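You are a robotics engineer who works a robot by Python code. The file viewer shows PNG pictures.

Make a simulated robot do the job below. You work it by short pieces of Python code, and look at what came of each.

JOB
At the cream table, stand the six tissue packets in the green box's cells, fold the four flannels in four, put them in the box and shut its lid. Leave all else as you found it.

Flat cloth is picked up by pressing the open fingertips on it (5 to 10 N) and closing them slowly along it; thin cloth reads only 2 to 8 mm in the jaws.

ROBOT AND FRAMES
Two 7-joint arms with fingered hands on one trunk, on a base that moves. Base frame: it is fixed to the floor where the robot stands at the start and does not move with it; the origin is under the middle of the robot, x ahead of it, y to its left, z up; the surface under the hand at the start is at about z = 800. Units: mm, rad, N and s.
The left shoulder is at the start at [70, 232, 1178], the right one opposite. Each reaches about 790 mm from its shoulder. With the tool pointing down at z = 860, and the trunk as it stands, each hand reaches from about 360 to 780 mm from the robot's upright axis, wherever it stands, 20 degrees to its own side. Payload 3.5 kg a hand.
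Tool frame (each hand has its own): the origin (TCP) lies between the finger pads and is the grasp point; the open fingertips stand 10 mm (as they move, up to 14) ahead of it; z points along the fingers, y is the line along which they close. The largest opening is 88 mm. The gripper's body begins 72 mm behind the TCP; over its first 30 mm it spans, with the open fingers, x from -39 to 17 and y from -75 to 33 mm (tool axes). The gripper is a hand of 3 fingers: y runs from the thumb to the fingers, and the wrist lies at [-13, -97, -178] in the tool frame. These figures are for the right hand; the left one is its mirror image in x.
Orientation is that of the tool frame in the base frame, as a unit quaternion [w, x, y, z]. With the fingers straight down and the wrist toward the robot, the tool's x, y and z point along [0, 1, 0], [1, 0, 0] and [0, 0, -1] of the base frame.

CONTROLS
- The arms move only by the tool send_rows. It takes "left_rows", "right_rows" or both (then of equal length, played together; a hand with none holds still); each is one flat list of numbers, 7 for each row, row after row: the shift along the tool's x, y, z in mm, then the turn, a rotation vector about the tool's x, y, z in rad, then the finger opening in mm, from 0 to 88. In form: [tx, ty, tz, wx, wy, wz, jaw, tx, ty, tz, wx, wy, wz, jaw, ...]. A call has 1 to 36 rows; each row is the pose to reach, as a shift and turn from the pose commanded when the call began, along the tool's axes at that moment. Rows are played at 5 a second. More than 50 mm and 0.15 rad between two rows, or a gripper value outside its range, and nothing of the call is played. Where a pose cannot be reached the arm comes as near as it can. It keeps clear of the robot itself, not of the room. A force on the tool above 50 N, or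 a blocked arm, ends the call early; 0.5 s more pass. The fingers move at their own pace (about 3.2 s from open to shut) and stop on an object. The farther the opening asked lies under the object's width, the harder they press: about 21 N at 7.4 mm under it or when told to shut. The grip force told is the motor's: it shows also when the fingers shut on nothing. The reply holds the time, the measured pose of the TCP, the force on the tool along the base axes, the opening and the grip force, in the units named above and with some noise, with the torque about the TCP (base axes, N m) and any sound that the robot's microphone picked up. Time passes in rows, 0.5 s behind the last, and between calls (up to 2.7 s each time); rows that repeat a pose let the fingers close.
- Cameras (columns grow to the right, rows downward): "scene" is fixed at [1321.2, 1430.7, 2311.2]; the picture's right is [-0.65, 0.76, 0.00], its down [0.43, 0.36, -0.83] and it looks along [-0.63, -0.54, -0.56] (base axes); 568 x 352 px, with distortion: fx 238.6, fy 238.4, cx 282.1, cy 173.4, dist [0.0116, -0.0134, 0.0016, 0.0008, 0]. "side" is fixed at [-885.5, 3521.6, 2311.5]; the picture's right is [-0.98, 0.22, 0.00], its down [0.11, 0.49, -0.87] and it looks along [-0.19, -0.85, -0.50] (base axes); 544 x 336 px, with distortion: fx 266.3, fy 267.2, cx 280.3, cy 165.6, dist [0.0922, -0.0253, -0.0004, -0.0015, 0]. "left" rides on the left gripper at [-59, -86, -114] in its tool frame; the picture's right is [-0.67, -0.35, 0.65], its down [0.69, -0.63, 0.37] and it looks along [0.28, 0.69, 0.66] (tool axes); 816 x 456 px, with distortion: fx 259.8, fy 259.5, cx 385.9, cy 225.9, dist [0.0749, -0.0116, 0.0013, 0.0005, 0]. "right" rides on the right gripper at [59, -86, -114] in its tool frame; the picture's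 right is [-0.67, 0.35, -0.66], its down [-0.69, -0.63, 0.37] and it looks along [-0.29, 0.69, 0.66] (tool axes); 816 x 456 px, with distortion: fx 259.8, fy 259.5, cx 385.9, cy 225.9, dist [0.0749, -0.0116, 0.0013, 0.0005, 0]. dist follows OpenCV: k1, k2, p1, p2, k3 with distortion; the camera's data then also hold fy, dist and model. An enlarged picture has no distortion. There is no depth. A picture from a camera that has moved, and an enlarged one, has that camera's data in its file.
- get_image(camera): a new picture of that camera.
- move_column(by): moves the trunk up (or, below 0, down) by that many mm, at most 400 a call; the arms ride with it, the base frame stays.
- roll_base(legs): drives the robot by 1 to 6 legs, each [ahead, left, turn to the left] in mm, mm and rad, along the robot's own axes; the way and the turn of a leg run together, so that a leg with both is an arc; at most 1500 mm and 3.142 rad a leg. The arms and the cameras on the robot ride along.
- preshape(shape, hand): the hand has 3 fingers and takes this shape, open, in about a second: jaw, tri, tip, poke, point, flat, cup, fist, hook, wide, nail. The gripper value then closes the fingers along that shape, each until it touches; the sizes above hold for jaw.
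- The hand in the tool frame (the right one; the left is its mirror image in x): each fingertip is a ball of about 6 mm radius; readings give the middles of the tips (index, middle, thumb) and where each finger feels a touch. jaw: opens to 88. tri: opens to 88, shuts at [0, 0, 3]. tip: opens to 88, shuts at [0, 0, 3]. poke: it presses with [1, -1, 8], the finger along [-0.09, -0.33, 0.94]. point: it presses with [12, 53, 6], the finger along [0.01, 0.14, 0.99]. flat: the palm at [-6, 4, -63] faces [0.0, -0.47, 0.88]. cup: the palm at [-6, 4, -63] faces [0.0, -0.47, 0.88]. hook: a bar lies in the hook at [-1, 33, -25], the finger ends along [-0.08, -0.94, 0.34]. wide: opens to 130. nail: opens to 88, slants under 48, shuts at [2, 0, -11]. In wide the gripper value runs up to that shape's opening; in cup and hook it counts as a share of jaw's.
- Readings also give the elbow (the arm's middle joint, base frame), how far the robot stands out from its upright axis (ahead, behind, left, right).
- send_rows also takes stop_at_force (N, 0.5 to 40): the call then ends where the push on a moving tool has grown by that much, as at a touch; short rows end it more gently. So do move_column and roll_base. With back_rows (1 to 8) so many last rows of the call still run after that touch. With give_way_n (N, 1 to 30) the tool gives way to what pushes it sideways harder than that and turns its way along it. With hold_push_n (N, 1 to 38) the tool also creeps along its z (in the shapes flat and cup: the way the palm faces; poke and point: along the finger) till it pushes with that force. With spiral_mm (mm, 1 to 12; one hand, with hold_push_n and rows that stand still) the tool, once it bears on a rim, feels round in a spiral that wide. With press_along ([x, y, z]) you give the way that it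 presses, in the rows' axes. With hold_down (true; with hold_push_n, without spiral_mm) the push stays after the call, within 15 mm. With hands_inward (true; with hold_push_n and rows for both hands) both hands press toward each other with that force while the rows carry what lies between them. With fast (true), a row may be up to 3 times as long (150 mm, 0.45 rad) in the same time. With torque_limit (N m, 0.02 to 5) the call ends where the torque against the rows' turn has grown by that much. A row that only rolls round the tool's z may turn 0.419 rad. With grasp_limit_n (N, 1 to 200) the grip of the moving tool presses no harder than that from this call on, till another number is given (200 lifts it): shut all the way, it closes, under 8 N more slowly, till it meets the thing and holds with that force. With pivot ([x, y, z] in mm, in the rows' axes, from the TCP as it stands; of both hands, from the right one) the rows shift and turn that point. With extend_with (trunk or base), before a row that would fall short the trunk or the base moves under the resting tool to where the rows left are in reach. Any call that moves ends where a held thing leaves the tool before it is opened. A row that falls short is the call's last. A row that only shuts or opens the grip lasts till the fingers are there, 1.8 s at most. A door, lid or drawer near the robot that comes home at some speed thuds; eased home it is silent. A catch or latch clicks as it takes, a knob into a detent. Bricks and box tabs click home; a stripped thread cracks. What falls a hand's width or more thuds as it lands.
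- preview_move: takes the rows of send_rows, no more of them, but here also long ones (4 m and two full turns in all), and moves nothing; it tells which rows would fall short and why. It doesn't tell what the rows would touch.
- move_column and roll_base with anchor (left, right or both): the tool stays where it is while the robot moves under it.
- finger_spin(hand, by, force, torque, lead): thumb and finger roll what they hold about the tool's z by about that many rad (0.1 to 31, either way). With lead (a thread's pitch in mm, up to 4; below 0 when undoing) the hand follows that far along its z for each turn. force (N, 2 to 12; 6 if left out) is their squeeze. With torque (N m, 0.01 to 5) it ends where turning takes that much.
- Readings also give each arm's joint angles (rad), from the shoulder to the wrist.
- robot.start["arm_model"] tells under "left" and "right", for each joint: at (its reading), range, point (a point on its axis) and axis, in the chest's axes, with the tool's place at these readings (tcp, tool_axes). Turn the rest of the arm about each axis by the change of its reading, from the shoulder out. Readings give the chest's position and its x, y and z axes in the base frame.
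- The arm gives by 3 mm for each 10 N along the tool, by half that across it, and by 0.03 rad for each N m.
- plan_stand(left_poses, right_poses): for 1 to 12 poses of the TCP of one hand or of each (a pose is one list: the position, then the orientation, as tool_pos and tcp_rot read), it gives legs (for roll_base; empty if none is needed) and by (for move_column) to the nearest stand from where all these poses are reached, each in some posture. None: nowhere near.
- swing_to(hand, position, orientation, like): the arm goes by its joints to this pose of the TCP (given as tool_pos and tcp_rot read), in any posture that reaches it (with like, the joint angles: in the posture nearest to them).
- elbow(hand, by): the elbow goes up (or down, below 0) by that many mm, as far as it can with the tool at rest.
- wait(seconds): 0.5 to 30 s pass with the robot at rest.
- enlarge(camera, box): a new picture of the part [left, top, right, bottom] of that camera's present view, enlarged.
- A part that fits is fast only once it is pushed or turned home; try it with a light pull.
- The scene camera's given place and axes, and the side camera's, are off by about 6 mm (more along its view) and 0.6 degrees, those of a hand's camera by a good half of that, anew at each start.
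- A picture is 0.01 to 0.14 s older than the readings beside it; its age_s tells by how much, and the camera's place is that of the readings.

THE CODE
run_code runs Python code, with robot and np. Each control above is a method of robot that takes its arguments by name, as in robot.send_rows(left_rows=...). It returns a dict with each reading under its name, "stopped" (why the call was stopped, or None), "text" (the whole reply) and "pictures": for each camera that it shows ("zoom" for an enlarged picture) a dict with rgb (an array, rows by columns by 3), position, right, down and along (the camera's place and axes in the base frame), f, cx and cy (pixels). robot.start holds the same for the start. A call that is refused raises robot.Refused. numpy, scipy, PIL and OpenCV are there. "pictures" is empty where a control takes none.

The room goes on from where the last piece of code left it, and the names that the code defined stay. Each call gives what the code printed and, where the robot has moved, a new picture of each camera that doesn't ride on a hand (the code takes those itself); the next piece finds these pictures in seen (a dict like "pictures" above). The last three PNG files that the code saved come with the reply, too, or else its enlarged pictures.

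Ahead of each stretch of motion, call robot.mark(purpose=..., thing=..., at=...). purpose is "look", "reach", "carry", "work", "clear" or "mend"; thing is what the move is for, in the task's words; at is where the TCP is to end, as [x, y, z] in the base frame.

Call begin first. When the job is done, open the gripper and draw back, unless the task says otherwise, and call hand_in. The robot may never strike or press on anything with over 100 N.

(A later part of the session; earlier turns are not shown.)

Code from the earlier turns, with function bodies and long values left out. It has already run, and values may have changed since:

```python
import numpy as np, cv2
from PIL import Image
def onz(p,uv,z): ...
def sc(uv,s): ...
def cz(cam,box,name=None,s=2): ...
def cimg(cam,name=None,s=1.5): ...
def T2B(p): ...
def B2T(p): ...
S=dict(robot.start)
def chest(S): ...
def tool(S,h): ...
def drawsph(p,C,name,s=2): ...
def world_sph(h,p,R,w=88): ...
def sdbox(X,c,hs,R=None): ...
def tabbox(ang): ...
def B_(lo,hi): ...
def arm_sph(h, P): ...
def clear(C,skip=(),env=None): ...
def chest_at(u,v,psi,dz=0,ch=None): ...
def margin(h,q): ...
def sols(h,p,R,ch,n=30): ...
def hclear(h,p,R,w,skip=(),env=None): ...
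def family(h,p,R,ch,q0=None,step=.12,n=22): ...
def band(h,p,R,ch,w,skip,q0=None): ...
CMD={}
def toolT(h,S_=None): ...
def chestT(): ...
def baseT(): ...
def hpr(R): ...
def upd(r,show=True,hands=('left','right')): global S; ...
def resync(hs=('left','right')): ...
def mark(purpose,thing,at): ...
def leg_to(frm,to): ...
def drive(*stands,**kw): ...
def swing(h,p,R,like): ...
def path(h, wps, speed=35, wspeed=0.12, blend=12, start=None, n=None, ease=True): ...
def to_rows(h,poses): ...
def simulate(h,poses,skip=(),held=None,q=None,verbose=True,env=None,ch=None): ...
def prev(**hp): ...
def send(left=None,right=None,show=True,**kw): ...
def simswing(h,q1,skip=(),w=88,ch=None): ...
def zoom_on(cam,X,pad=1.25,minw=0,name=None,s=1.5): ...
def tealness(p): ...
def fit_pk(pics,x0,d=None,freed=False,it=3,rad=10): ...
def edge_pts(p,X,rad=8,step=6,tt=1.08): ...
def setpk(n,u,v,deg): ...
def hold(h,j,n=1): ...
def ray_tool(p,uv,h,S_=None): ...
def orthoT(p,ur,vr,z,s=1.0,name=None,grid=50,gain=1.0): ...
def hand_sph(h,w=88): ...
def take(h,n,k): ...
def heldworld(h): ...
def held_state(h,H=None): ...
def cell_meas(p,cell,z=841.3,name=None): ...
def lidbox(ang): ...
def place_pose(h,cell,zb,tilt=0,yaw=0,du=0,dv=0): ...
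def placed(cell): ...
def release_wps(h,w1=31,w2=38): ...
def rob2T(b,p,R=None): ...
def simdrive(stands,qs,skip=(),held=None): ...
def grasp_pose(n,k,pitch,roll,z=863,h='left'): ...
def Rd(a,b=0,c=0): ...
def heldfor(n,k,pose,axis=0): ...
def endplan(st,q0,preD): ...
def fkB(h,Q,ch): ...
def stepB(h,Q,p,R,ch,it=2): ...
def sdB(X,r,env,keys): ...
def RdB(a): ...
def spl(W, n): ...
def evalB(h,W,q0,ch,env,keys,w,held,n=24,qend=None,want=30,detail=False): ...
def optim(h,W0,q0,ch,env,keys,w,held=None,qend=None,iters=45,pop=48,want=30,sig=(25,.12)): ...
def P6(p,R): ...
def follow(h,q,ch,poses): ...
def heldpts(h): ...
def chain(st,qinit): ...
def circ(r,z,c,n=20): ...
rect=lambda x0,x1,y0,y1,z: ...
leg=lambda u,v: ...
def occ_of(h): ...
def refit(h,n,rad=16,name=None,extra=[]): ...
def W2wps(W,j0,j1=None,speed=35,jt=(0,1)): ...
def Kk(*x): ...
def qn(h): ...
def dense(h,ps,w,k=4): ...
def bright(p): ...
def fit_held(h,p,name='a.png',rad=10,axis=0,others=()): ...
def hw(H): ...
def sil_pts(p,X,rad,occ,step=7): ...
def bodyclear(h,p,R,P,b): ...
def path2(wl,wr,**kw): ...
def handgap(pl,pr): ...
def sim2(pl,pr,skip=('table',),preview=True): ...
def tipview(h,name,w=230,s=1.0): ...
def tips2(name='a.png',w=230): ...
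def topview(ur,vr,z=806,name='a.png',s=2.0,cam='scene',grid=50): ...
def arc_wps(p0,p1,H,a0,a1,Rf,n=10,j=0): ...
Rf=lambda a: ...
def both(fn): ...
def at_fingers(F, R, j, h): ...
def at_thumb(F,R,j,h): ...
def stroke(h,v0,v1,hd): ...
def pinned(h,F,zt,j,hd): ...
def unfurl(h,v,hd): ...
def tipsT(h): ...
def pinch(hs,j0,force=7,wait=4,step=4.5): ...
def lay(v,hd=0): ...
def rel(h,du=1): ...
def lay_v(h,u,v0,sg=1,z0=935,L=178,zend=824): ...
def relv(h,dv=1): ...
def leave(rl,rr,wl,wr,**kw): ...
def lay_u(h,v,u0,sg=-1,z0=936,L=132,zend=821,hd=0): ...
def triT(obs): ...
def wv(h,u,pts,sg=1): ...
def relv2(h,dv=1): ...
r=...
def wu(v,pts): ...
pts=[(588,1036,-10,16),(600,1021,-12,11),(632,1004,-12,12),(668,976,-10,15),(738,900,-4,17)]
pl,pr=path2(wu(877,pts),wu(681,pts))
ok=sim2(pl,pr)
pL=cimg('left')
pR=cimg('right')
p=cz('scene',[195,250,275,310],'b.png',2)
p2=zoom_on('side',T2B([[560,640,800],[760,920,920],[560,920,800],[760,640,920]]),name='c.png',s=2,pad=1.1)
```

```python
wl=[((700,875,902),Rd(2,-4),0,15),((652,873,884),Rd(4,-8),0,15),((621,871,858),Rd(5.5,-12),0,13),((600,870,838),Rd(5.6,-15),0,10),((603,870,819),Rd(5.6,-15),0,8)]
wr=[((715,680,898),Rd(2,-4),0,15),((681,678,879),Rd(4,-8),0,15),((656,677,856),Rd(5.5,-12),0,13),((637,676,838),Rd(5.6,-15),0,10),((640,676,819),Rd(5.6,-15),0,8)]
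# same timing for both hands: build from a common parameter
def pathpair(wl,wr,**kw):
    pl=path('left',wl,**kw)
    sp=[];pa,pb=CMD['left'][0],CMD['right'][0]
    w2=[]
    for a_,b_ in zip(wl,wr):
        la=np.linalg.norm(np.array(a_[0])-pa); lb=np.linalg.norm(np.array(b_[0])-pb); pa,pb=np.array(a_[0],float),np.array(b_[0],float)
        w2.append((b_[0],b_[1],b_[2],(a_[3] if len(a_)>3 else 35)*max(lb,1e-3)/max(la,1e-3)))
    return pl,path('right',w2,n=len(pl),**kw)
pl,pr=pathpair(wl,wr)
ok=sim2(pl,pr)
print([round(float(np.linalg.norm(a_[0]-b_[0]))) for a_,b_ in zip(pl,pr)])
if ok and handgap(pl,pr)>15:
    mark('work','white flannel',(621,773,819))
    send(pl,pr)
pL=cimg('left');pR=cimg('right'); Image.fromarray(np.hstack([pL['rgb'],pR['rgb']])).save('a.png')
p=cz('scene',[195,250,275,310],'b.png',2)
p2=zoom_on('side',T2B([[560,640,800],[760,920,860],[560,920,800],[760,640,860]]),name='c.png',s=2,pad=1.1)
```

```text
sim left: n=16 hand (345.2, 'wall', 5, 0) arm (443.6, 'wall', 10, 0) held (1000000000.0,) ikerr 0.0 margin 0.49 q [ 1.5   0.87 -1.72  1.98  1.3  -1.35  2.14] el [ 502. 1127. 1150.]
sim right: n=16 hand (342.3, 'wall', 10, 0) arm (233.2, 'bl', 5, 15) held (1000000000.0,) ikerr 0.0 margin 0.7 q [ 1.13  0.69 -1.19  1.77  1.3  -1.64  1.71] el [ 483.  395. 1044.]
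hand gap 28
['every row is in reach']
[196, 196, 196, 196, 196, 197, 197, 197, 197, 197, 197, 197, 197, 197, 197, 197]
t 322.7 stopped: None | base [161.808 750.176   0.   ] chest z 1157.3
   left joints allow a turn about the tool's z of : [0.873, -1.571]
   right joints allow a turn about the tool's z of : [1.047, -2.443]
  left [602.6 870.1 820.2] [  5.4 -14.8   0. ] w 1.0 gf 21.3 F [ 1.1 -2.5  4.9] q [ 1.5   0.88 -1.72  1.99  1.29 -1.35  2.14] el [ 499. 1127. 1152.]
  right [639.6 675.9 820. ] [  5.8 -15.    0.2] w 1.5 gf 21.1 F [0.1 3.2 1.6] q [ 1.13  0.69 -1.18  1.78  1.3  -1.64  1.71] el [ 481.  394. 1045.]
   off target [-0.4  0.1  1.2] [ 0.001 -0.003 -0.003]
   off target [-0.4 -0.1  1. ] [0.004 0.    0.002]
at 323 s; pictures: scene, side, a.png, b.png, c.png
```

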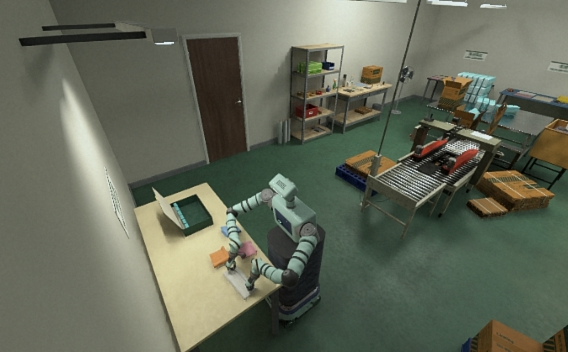

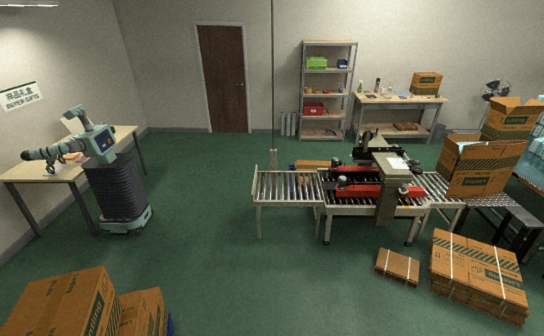

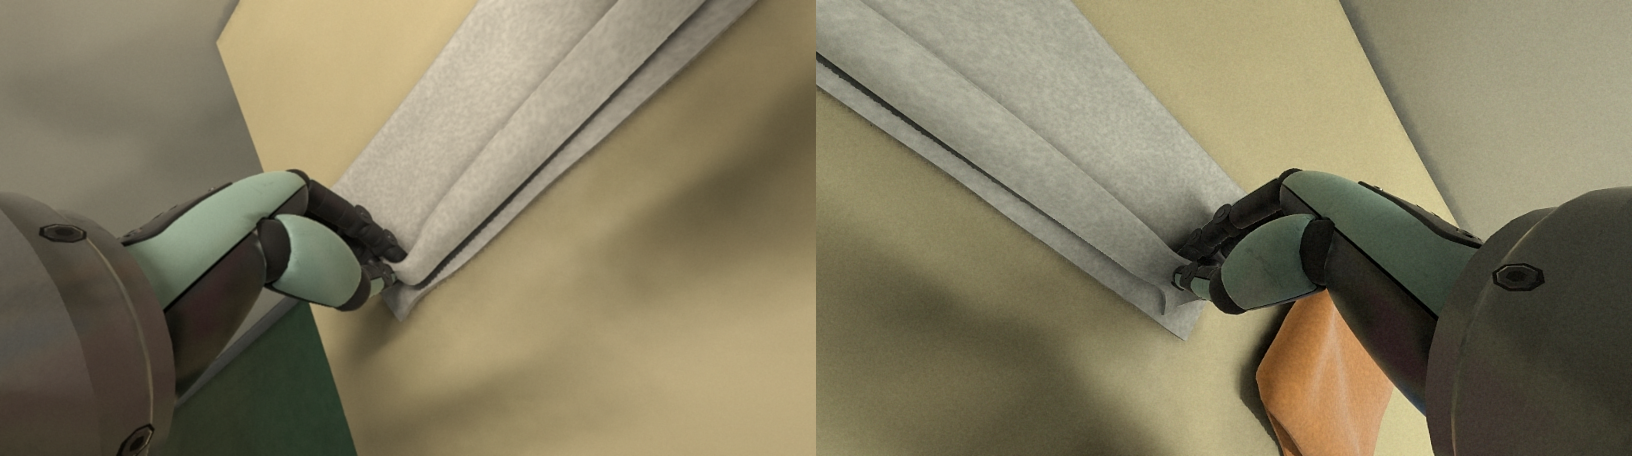

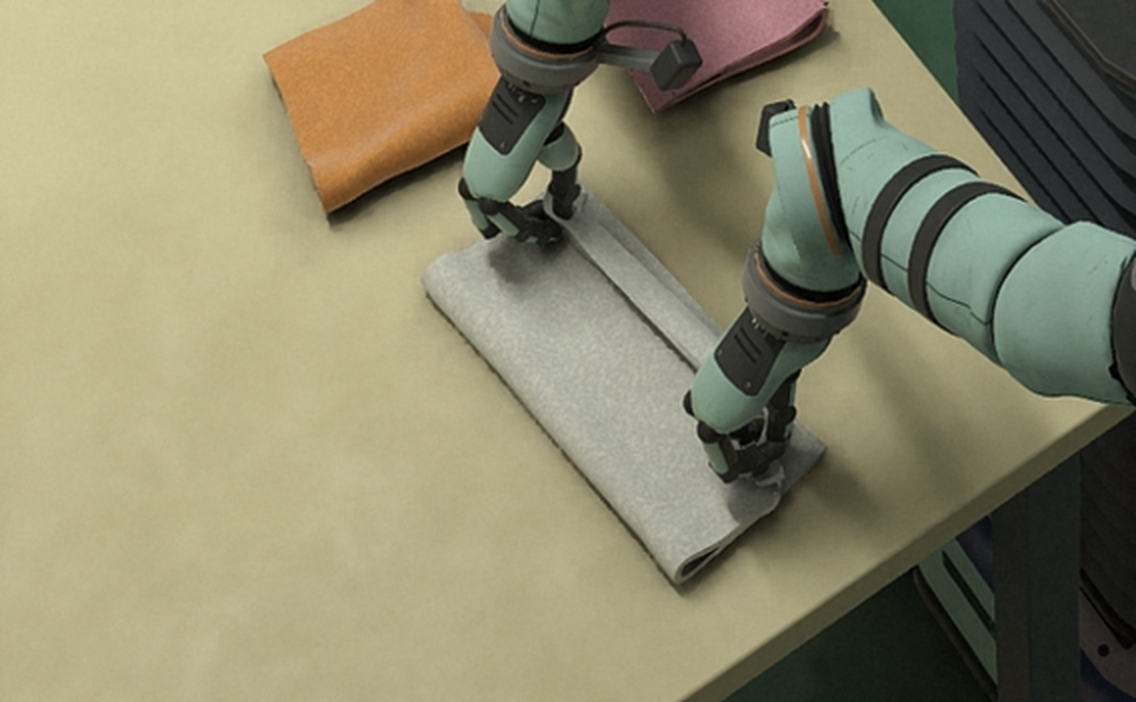

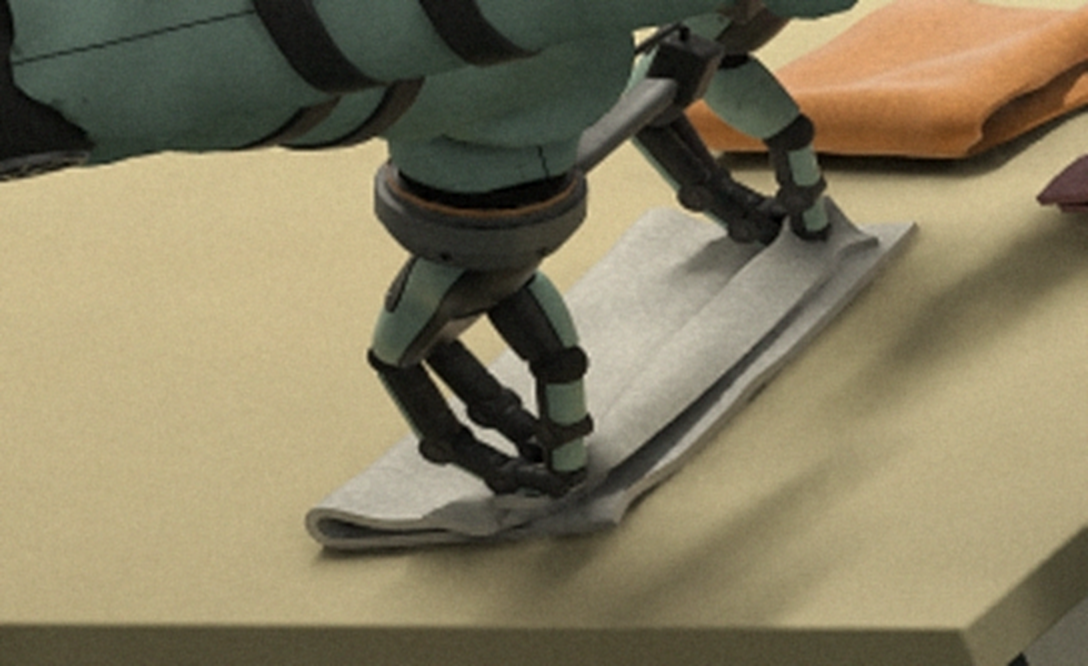

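```python
X=T2B([[575,850,800],[670,915,830],[575,915,800],[670,850,830]])
za=zoom_on('scene',X,name='a.png',s=2,pad=1.2)
zb=zoom_on('side',X,name='b.png',s=2,pad=1.2)
tips2('c.png',200)
```

```text
at 323 s; pictures: a.png, b.png, c.png
```

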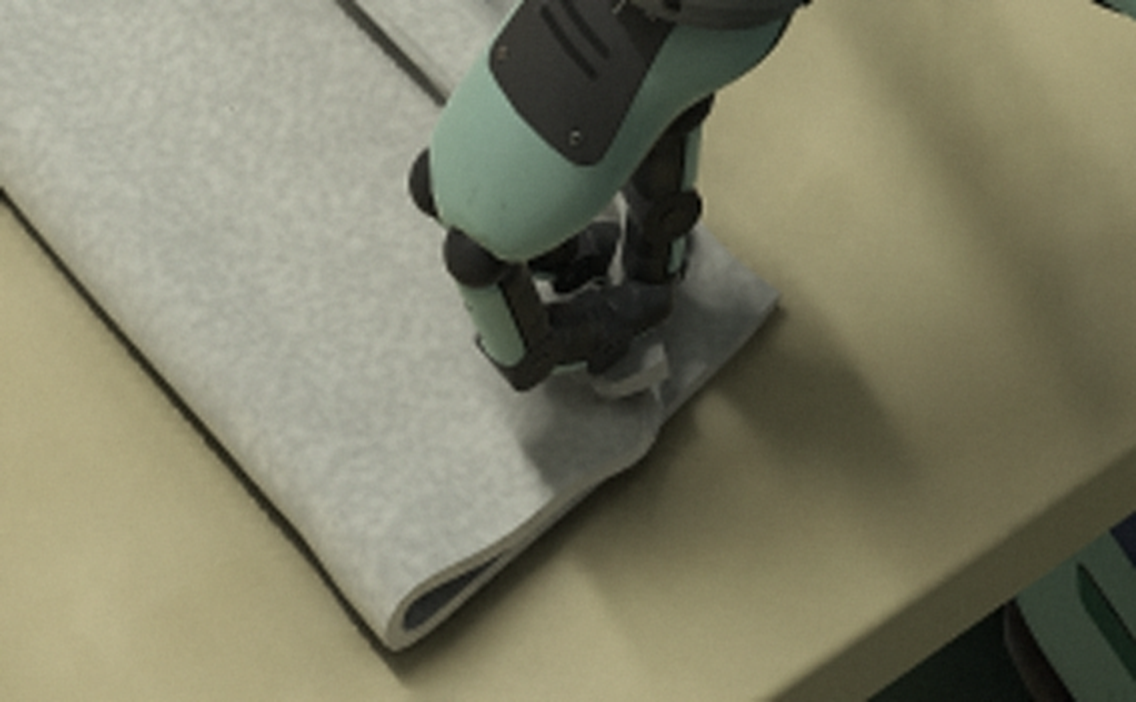

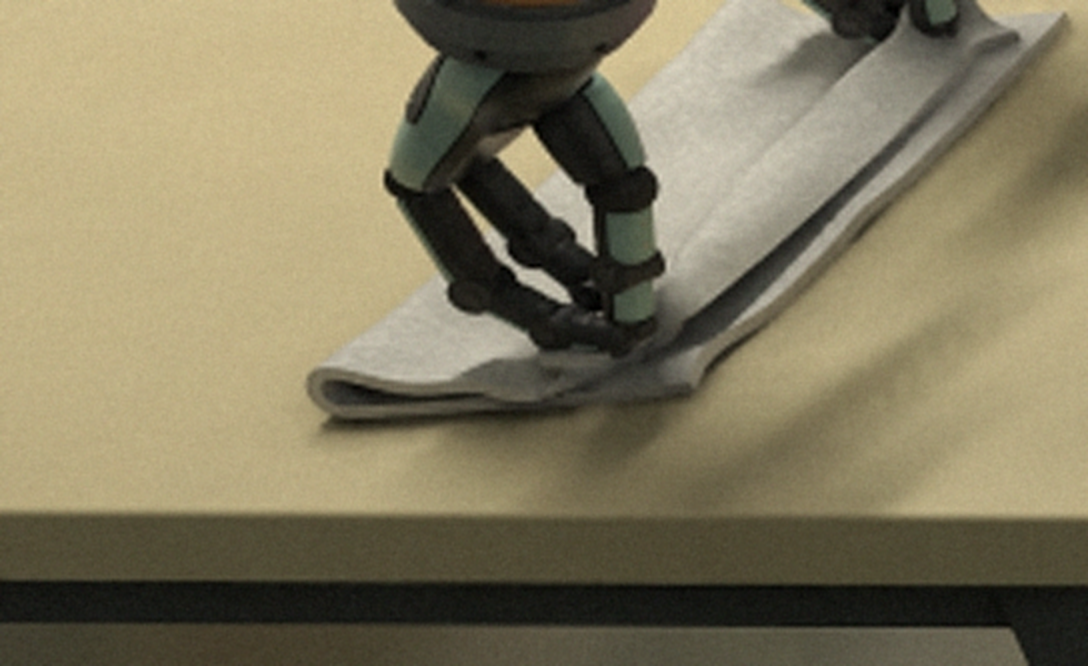

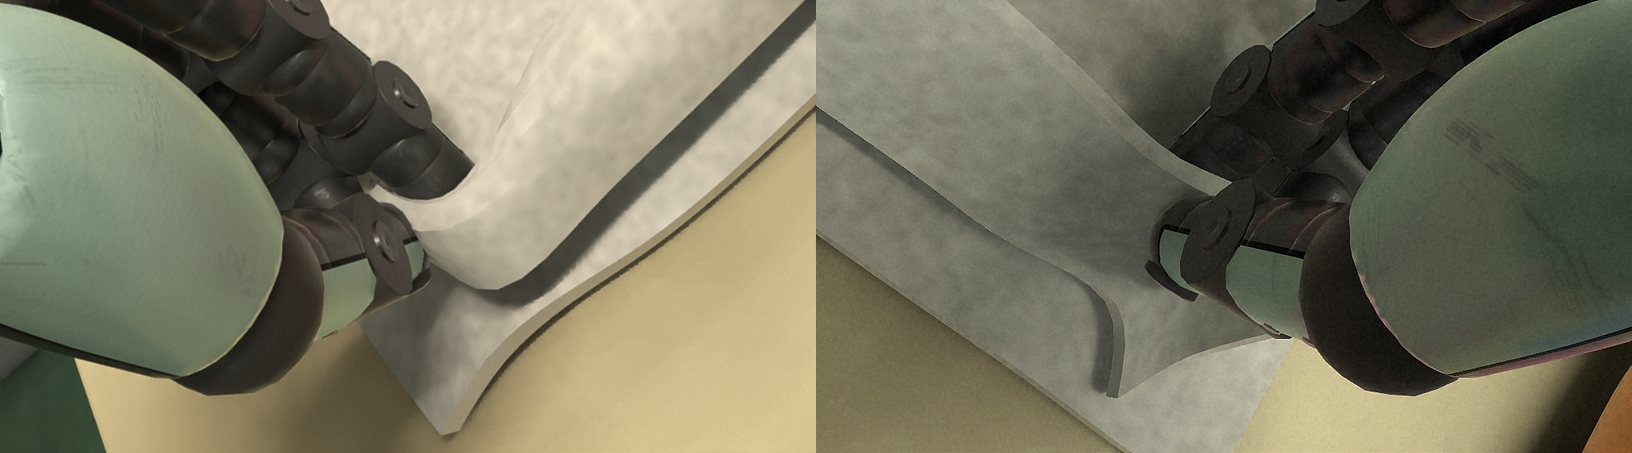

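```python
def relu(h,du=-1):
    p,R,_=CMD[h]; return [(p+[du*0.5,0,1],R,10),(p+[du*1.5,0,2],R,18),(p+[du*3,0,3],R,26),(p+[du*4,0,6],R,32)]
rl,rr=relu('left'),relu('right')
wl=[((600,871,852),Rd(0,-10),44,16),((665,860,872),Rd(-42,-3),56),((708,794,858),Rd(-82,0),56),((709,781.5,840),Rd(-84.4,0),56,15)]
wr=[((636,676,852),Rd(12,-10),44,16),((620,700,872),Rd(55,-3),56),((630,762,858),Rd(93,0),56),((630,773.6,840),Rd(95.6,0),56,15)]
pl,pr=leave(rl,rr,wl,wr)
ok=sim2(pl,pr)
print([handgap([a_],[b_]) for a_,b_ in zip(pl,pr)])
```

```text
sim left: n=21 hand (357.5, 'wall', 20, 20) arm (383.3, 'wall', 10, 20) held (1000000000.0,) ikerr 0.0 margin 0.43 q [ 1.41  0.64 -1.46  1.22  2.24 -0.89 -0.64] el [ 517. 1070. 1108.]
sim right: n=21 hand (417.6, 'wall', 20, 20) arm (222.7, 'bl', 5, 11) held (1000000000.0,) ikerr 0.0 margin 0.58 q [ 1.17  0.54 -1.11  1.46  1.88 -1.19 -0.38] el [ 495.  439. 1040.]
hand gap 23
['every row is in reach']
[31, 31, 31, 31, 35, 43, 54, 69, 86, 104, 94, 86, 78, 60, 46, 39, 33, 30, 27, 25, 23]
at 323 s; pictures: scene, side
```

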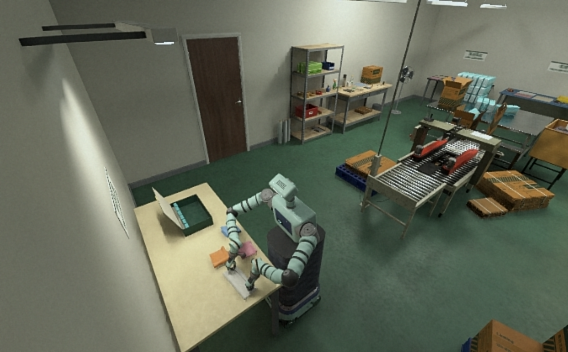

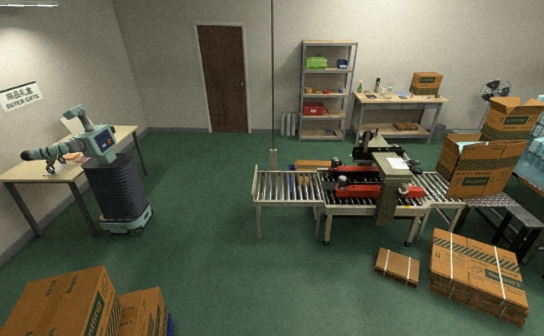

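```python
mark('reach','white flannel',(670,777,840))
send(pl,pr)
pL=cimg('left');pR=cimg('right'); Image.fromarray(np.hstack([pL['rgb'],pR['rgb']])).save('a.png')
p=cz('scene',[195,250,275,310],'b.png',2)
p2=zoom_on('side',T2B([[560,640,800],[760,920,860],[560,920,800],[760,640,860]]),name='c.png',s=2,pad=1.1)
```

```text
t 327.4 stopped: None | base [161.808 750.176   0.   ] chest z 1156.3
   left joints allow a turn about the tool's z of : [0.873, -0.349]
   right joints allow a turn about the tool's z of : [2.269, -1.222]
  left [708.9 781.1 839.9] [-84.3   0.1  -0.3] w 56.1 gf 0.0 F [1.7 0.5 0.5] q [ 1.4   0.65 -1.43  1.25  2.21 -0.9  -0.61] el [ 515. 1073. 1106.]
  right [630.  772.9 841.1] [96.  -0.1  0.2] w 58.0 gf 0.0 F [ 0.9 -1.   2.7] q [ 1.16  0.54 -1.09  1.48  1.88 -1.21 -0.36] el [ 495.  437. 1038.]
   off target [-0.1 -0.4 -0.1] [-0.003  0.006  0.002]
   off target [ 0.  -0.7  1.1] [-0.003  0.004  0.006]
at 328 s; pictures: scene, side, a.png, b.png, c.png
```

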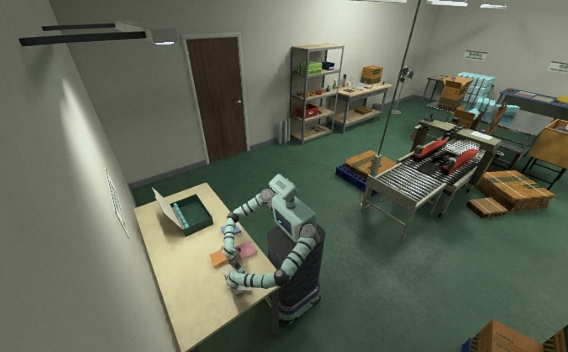

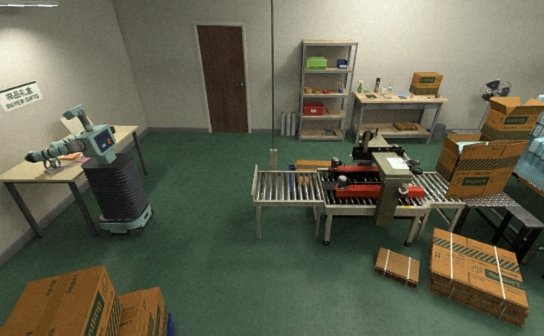

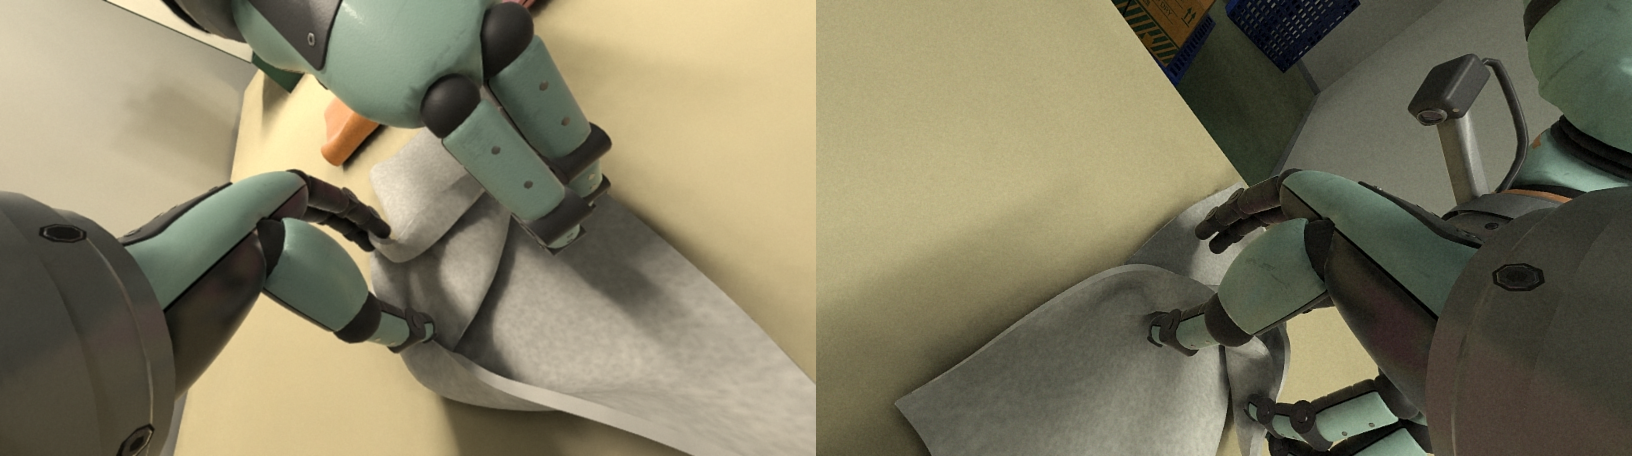

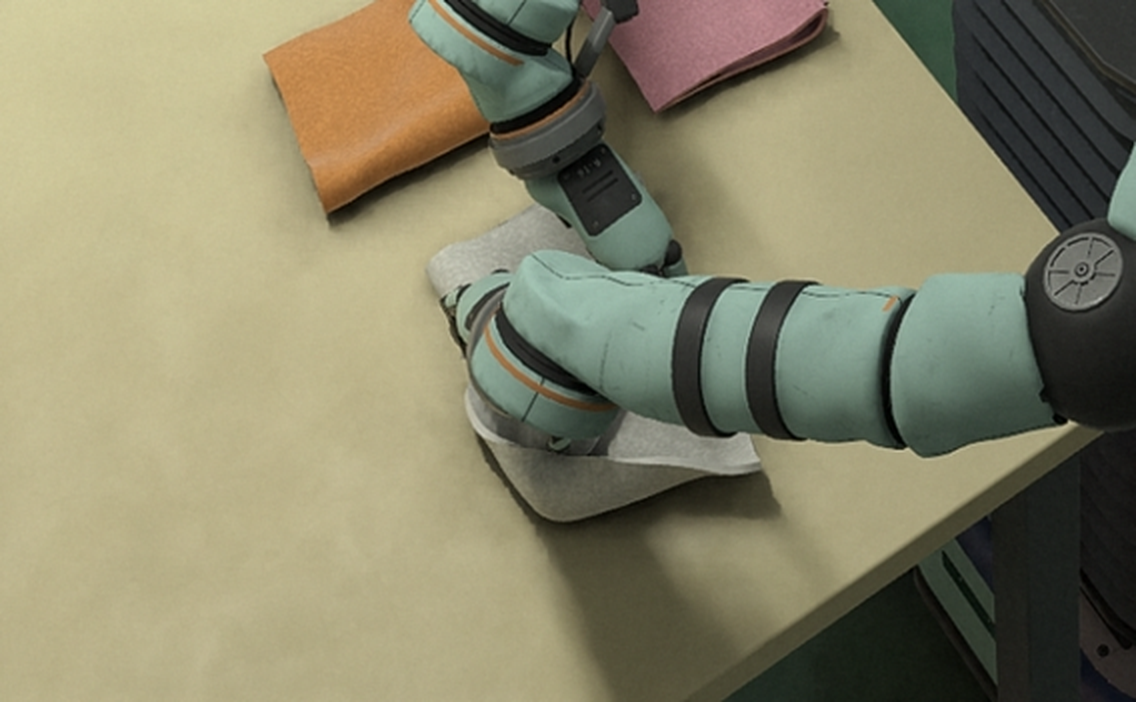

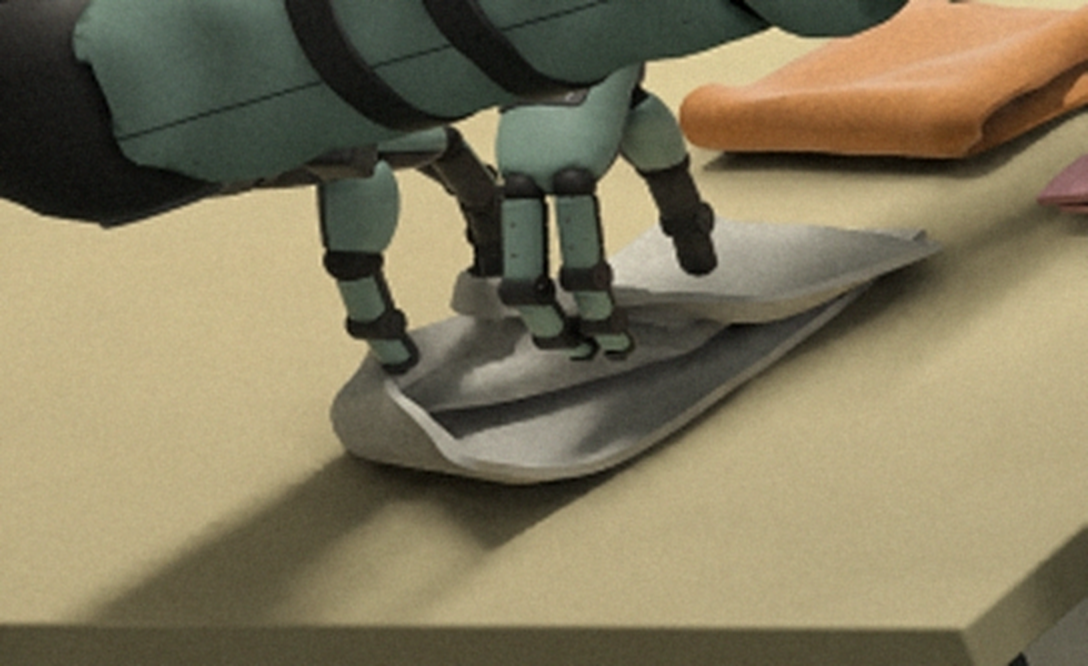

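```python
print([l for l in r['text'].split('\n') if 'touch' in l or 'fingertips' in l])
print({k:v for k,v in S.items() if 'left' in k and ('touch' in k or 'tip' in k or 'finger' in k)})
print(tipsT('left'))
z1=cz('left',[300,130,560,390],'a.png',1.8)
z2=cz('right',[300,220,560,456],'b.png',1.8)
z3=zoom_on('side',T2B([[660,720,800],[740,850,860],[660,850,800],[740,720,860]]),name='c.png',s=2,pad=1.1)
```

```text
['left_fingertips: [[-4.8, 21.3, 3.9], [9.0, 20.0, 2.8], [-0.2, -21.1, 2.4]]', 'right_fingertips: [[5.0, 19.6, 2.2], [-9.8, 20.1, 3.4], [0.7, -21.2, 4.0]]']
{'left_finger_force': 0.0, 'left_fingertips': [[-5.3, 33.1, 3.1], [8.2, 34.3, 3.0], [0.2, -35.1, 2.7]], 'left_touch': [[-4.6, 9.4, 1.6], [8.9, 10.0, 2.1], [-0.8, -13.0, 2.8]]}
[[706.9 747.7 836.9]
 [720.4 747.8 836.9]
 [705.5 816.1 837.1]]
at 328 s; pictures: a.png, b.png, c.png
```

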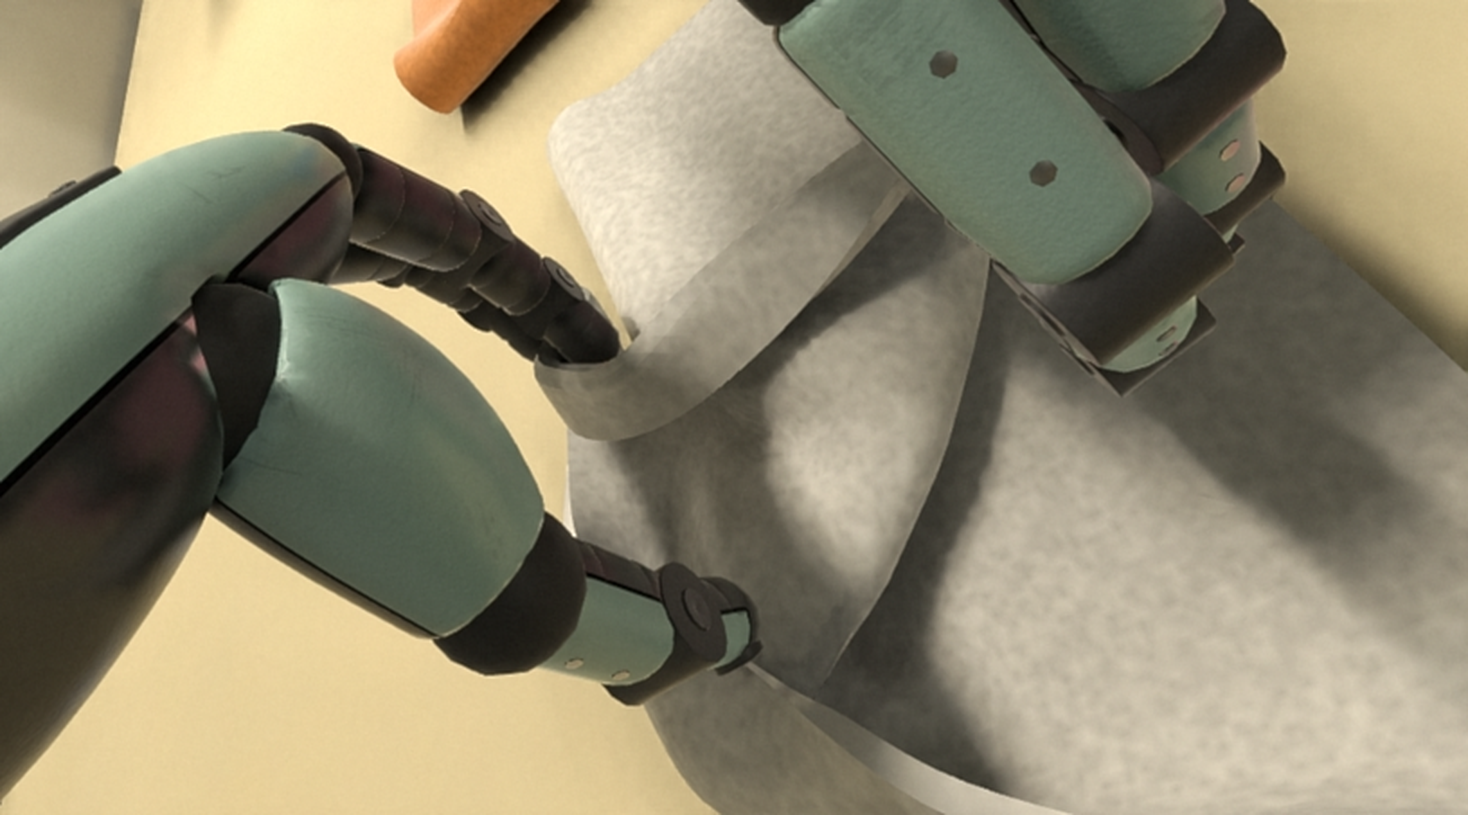

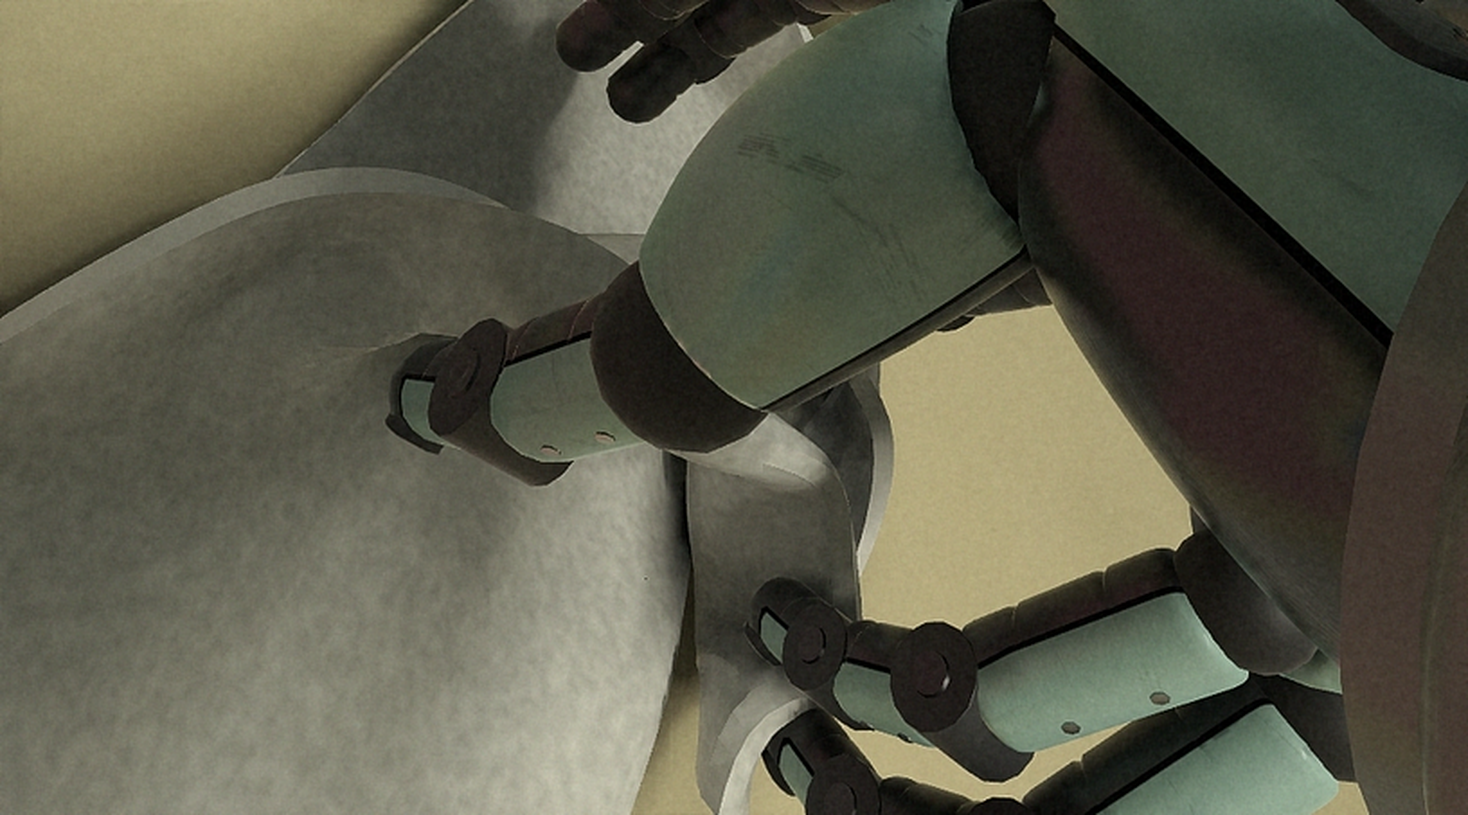

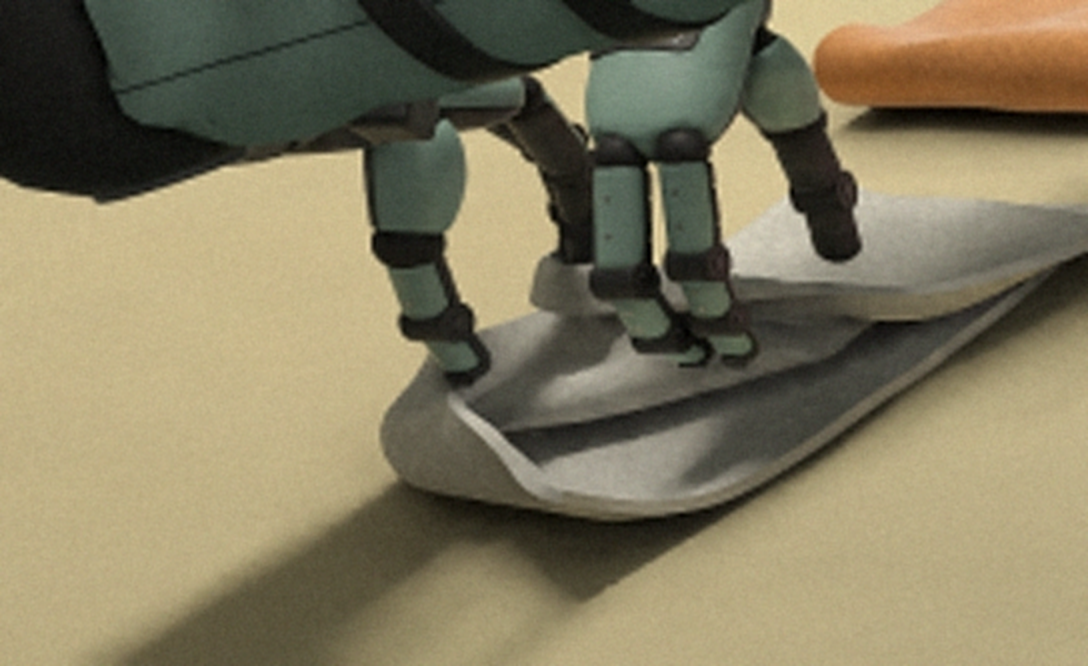

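```python
def af(F,hd,j,sp,pt=0): return at_fingers(F,Rd(hd,pt),j,'left')+(sp,)
wl=[af((705,765,862),-80,52,14),af((672,820,868),-60,46,16),af((628,860,855),-40,40,14),af((600,873,832),-30,40,12)]
wr=[((628,768,872),Rd(95,0),40,14),((630,745,880),Rd(92,0),20,14),((632,735,880),Rd(90,0),10,14)]
pl,pr=path2(wl,wr)
ok=sim2(pl,pr)
print([handgap([a_],[b_]) for a_,b_ in zip(pl,pr)])
```

```text
sim left: n=15 hand (361.8, 'wall', 20, 0) arm (387.2, 'wall', 10, 0) held (1000000000.0,) ikerr 0.0 margin 0.28 q [ 1.26  1.13 -1.58  2.24  0.78 -1.05  1.57] el [ 444. 1201. 1128.]
sim right: n=15 hand (417.7, 'wall', 20, 0) arm (240.6, 'bl', 5, 14) held (1000000000.0,) ikerr 0.0 margin 0.88 q [ 1.17  0.7  -1.06  1.63  1.89 -1.21 -0.23] el [ 490.  396. 1060.]
hand gap 8
['every row is in reach']
[20, 15, 13, 8, 8, 8, 11, 11, 15, 25, 39, 52, 63, 73, 78]
at 328 s; pictures: scene, side
```

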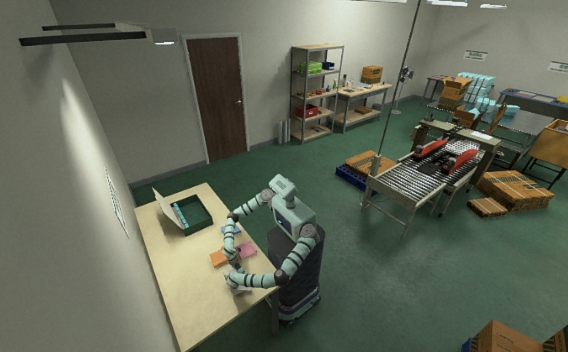

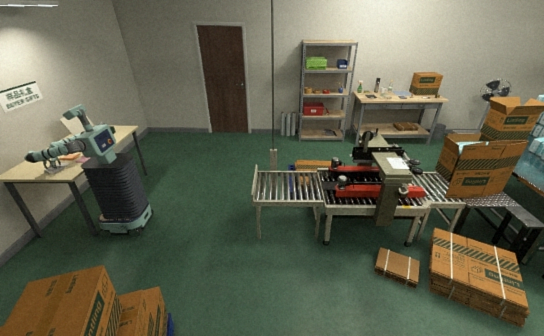

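```python
wl=[af((710,768,862),-82,52,12),af((676,825,868),-68,46,16),af((630,861,855),-52,40,14),af((600,873,832),-45,40,12)]
wr=[((620,755,868),Rd(95,0),40,14),((618,725,882),Rd(92,0),20,14),((630,715,882),Rd(90,0),10,8)]
pl,pr=path2(wl,wr)
ok=sim2(pl,pr)
print([handgap([a_],[b_]) for a_,b_ in zip(pl,pr)])
if ok and handgap(pl,pr)>=17:
    mark('mend','white flannel',wl[-1][0])
    r=send(pl,pr)
    pL=cimg('left');pR=cimg('right'); Image.fromarray(np.hstack([pL['rgb'],pR['rgb']])).save('a.png')
    p=cz('scene',[195,250,275,310],'b.png',2)
    p2=zoom_on('side',T2B([[560,640,800],[760,920,860],[560,920,800],[760,640,860]]),name='c.png',s=2,pad=1.1)
```

```text
sim left: n=16 hand (359.3, 'wall', 20, 0) arm (384.9, 'wall', 10, 0) held (1000000000.0,) ikerr 0.0 margin 0.34 q [ 1.26  1.18 -1.58  2.17  0.87 -0.77  1.1 ] el [ 435. 1212. 1137.]
sim right: n=16 hand (418.2, 'wall', 20, 0) arm (232.2, 'bl', 5, 15) held (1000000000.0,) ikerr 0.0 margin 0.82 q [ 1.15  0.76 -1.04  1.67  1.91 -1.22 -0.25] el [ 483.  379. 1063.]
hand gap 23
['every row is in reach']
[23, 23, 24, 24, 26, 29, 33, 36, 39, 47, 58, 69, 78, 85, 93, 97]
t 331.5 stopped: None | base [161.808 750.176   0.   ] chest z 1156.2
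   left joints allow a turn about the tool's z of : [0.349, -1.396]
   right joints allow a turn about the tool's z of : [2.094, -4.014]
  left [580.2 890.5 835.4] [-45.2   0.1   0.1] w 39.9 gf 0.1 F [ 2.  -1.3 -1.3] q [ 1.26  1.19 -1.57  2.18  0.87 -0.77  1.1 ] el [ 431. 1212. 1139.]
  right [630.3 714.5 882.8] [90.3  0.3  0.2] w 11.1 gf 0.1 F [0.6 1.5 0.9] q [ 1.15  0.76 -1.04  1.68  1.92 -1.22 -0.26] el [ 481.  378. 1064.]
   off target [-0.   0.5  0.4] [-0.001 -0.003 -0.004]
   off target [ 0.3 -0.5  0.8] [0.006 0.003 0.006]
at 332 s; pictures: scene, side, a.png, b.png, c.png
```

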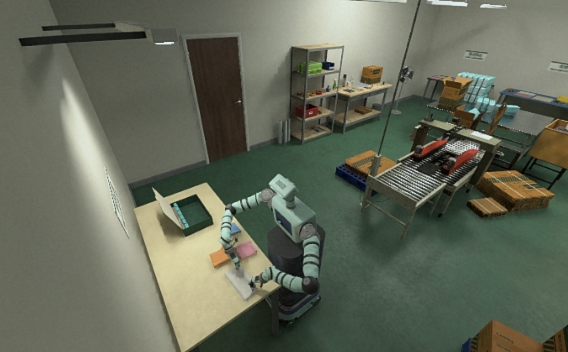

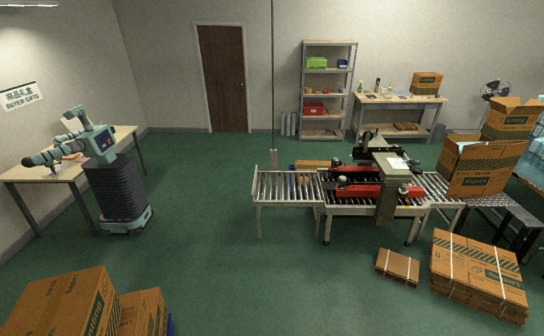

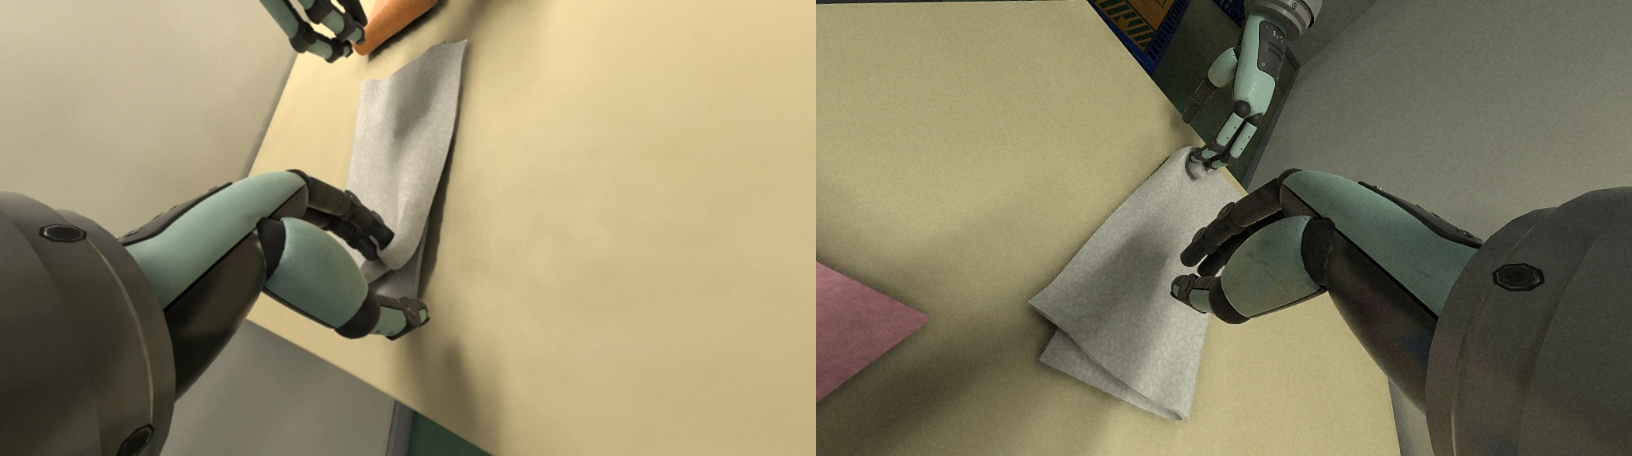

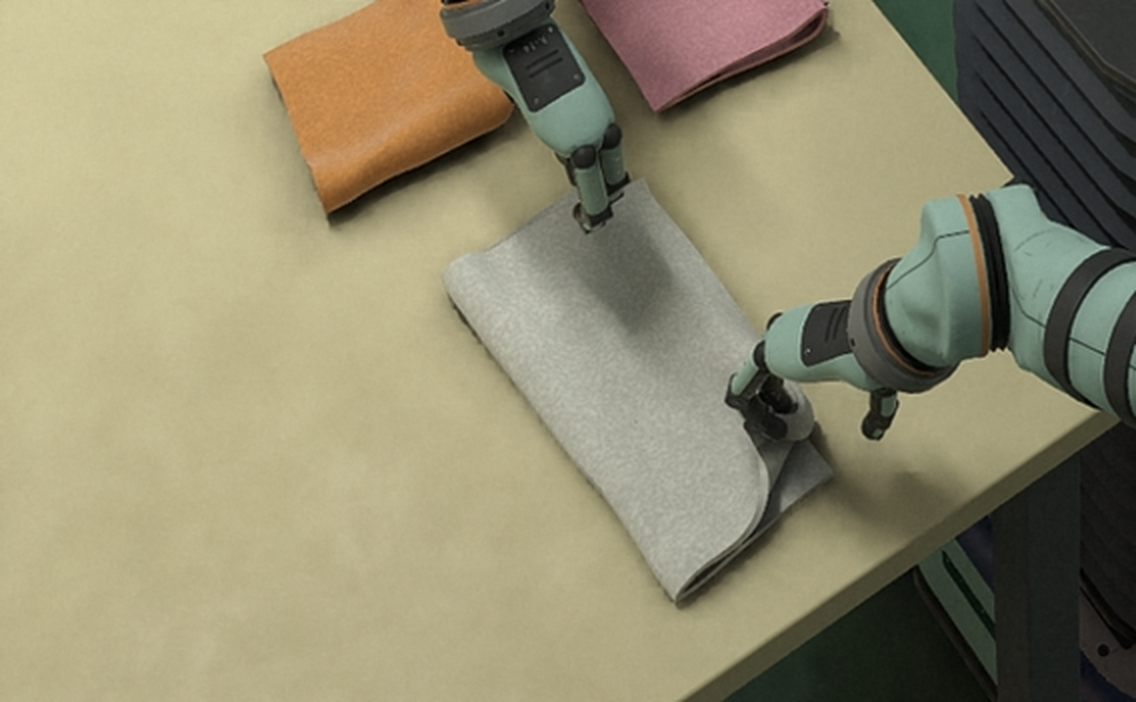

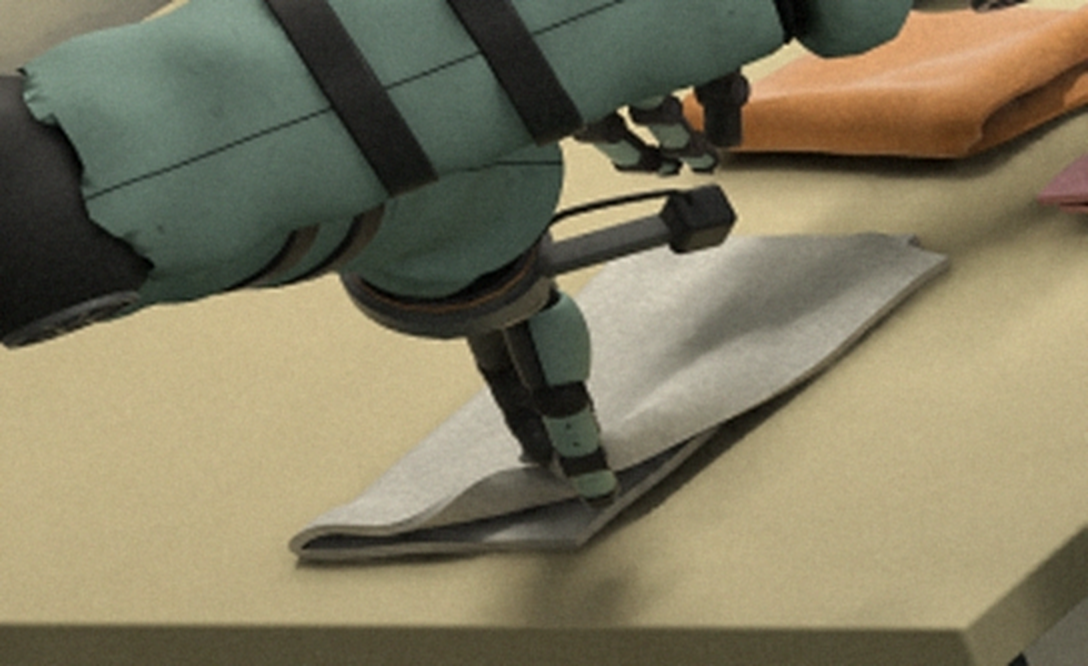

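```python
z1=cz('left',[330,200,450,310],'a.png',1.5)
z2=cz('right',[350,120,440,200],'b.png',1.5)
orthoT(p,(550,770),(630,930),810,2.5,'c.png')
for nm,uv in dict(topR=(1029-816,301),botR=(1040-816,360),spineR=(1187-816,419)).items(): print(nm,B2T(onz(pR,uv,810 if nm!='botR' else 806)[0]).round(1))
print('botL',B2T(onz(p,sc((833,474),2),806)[0]).round(1))
print('topR tri',triT([(pR,(1029-816,301)),(p,sc((642,179),2))]))
```

```text
topR [580.3 675.9 810. ]
botR [607.6 656.9 806. ]
spineR [715.9 674.5 810. ]
botL [586.7 905.1 806. ]
topR tri (array([581.5, 676.8, 805.4]), array([1., 1.]))
at 332 s; pictures: a.png, b.png, c.png
```

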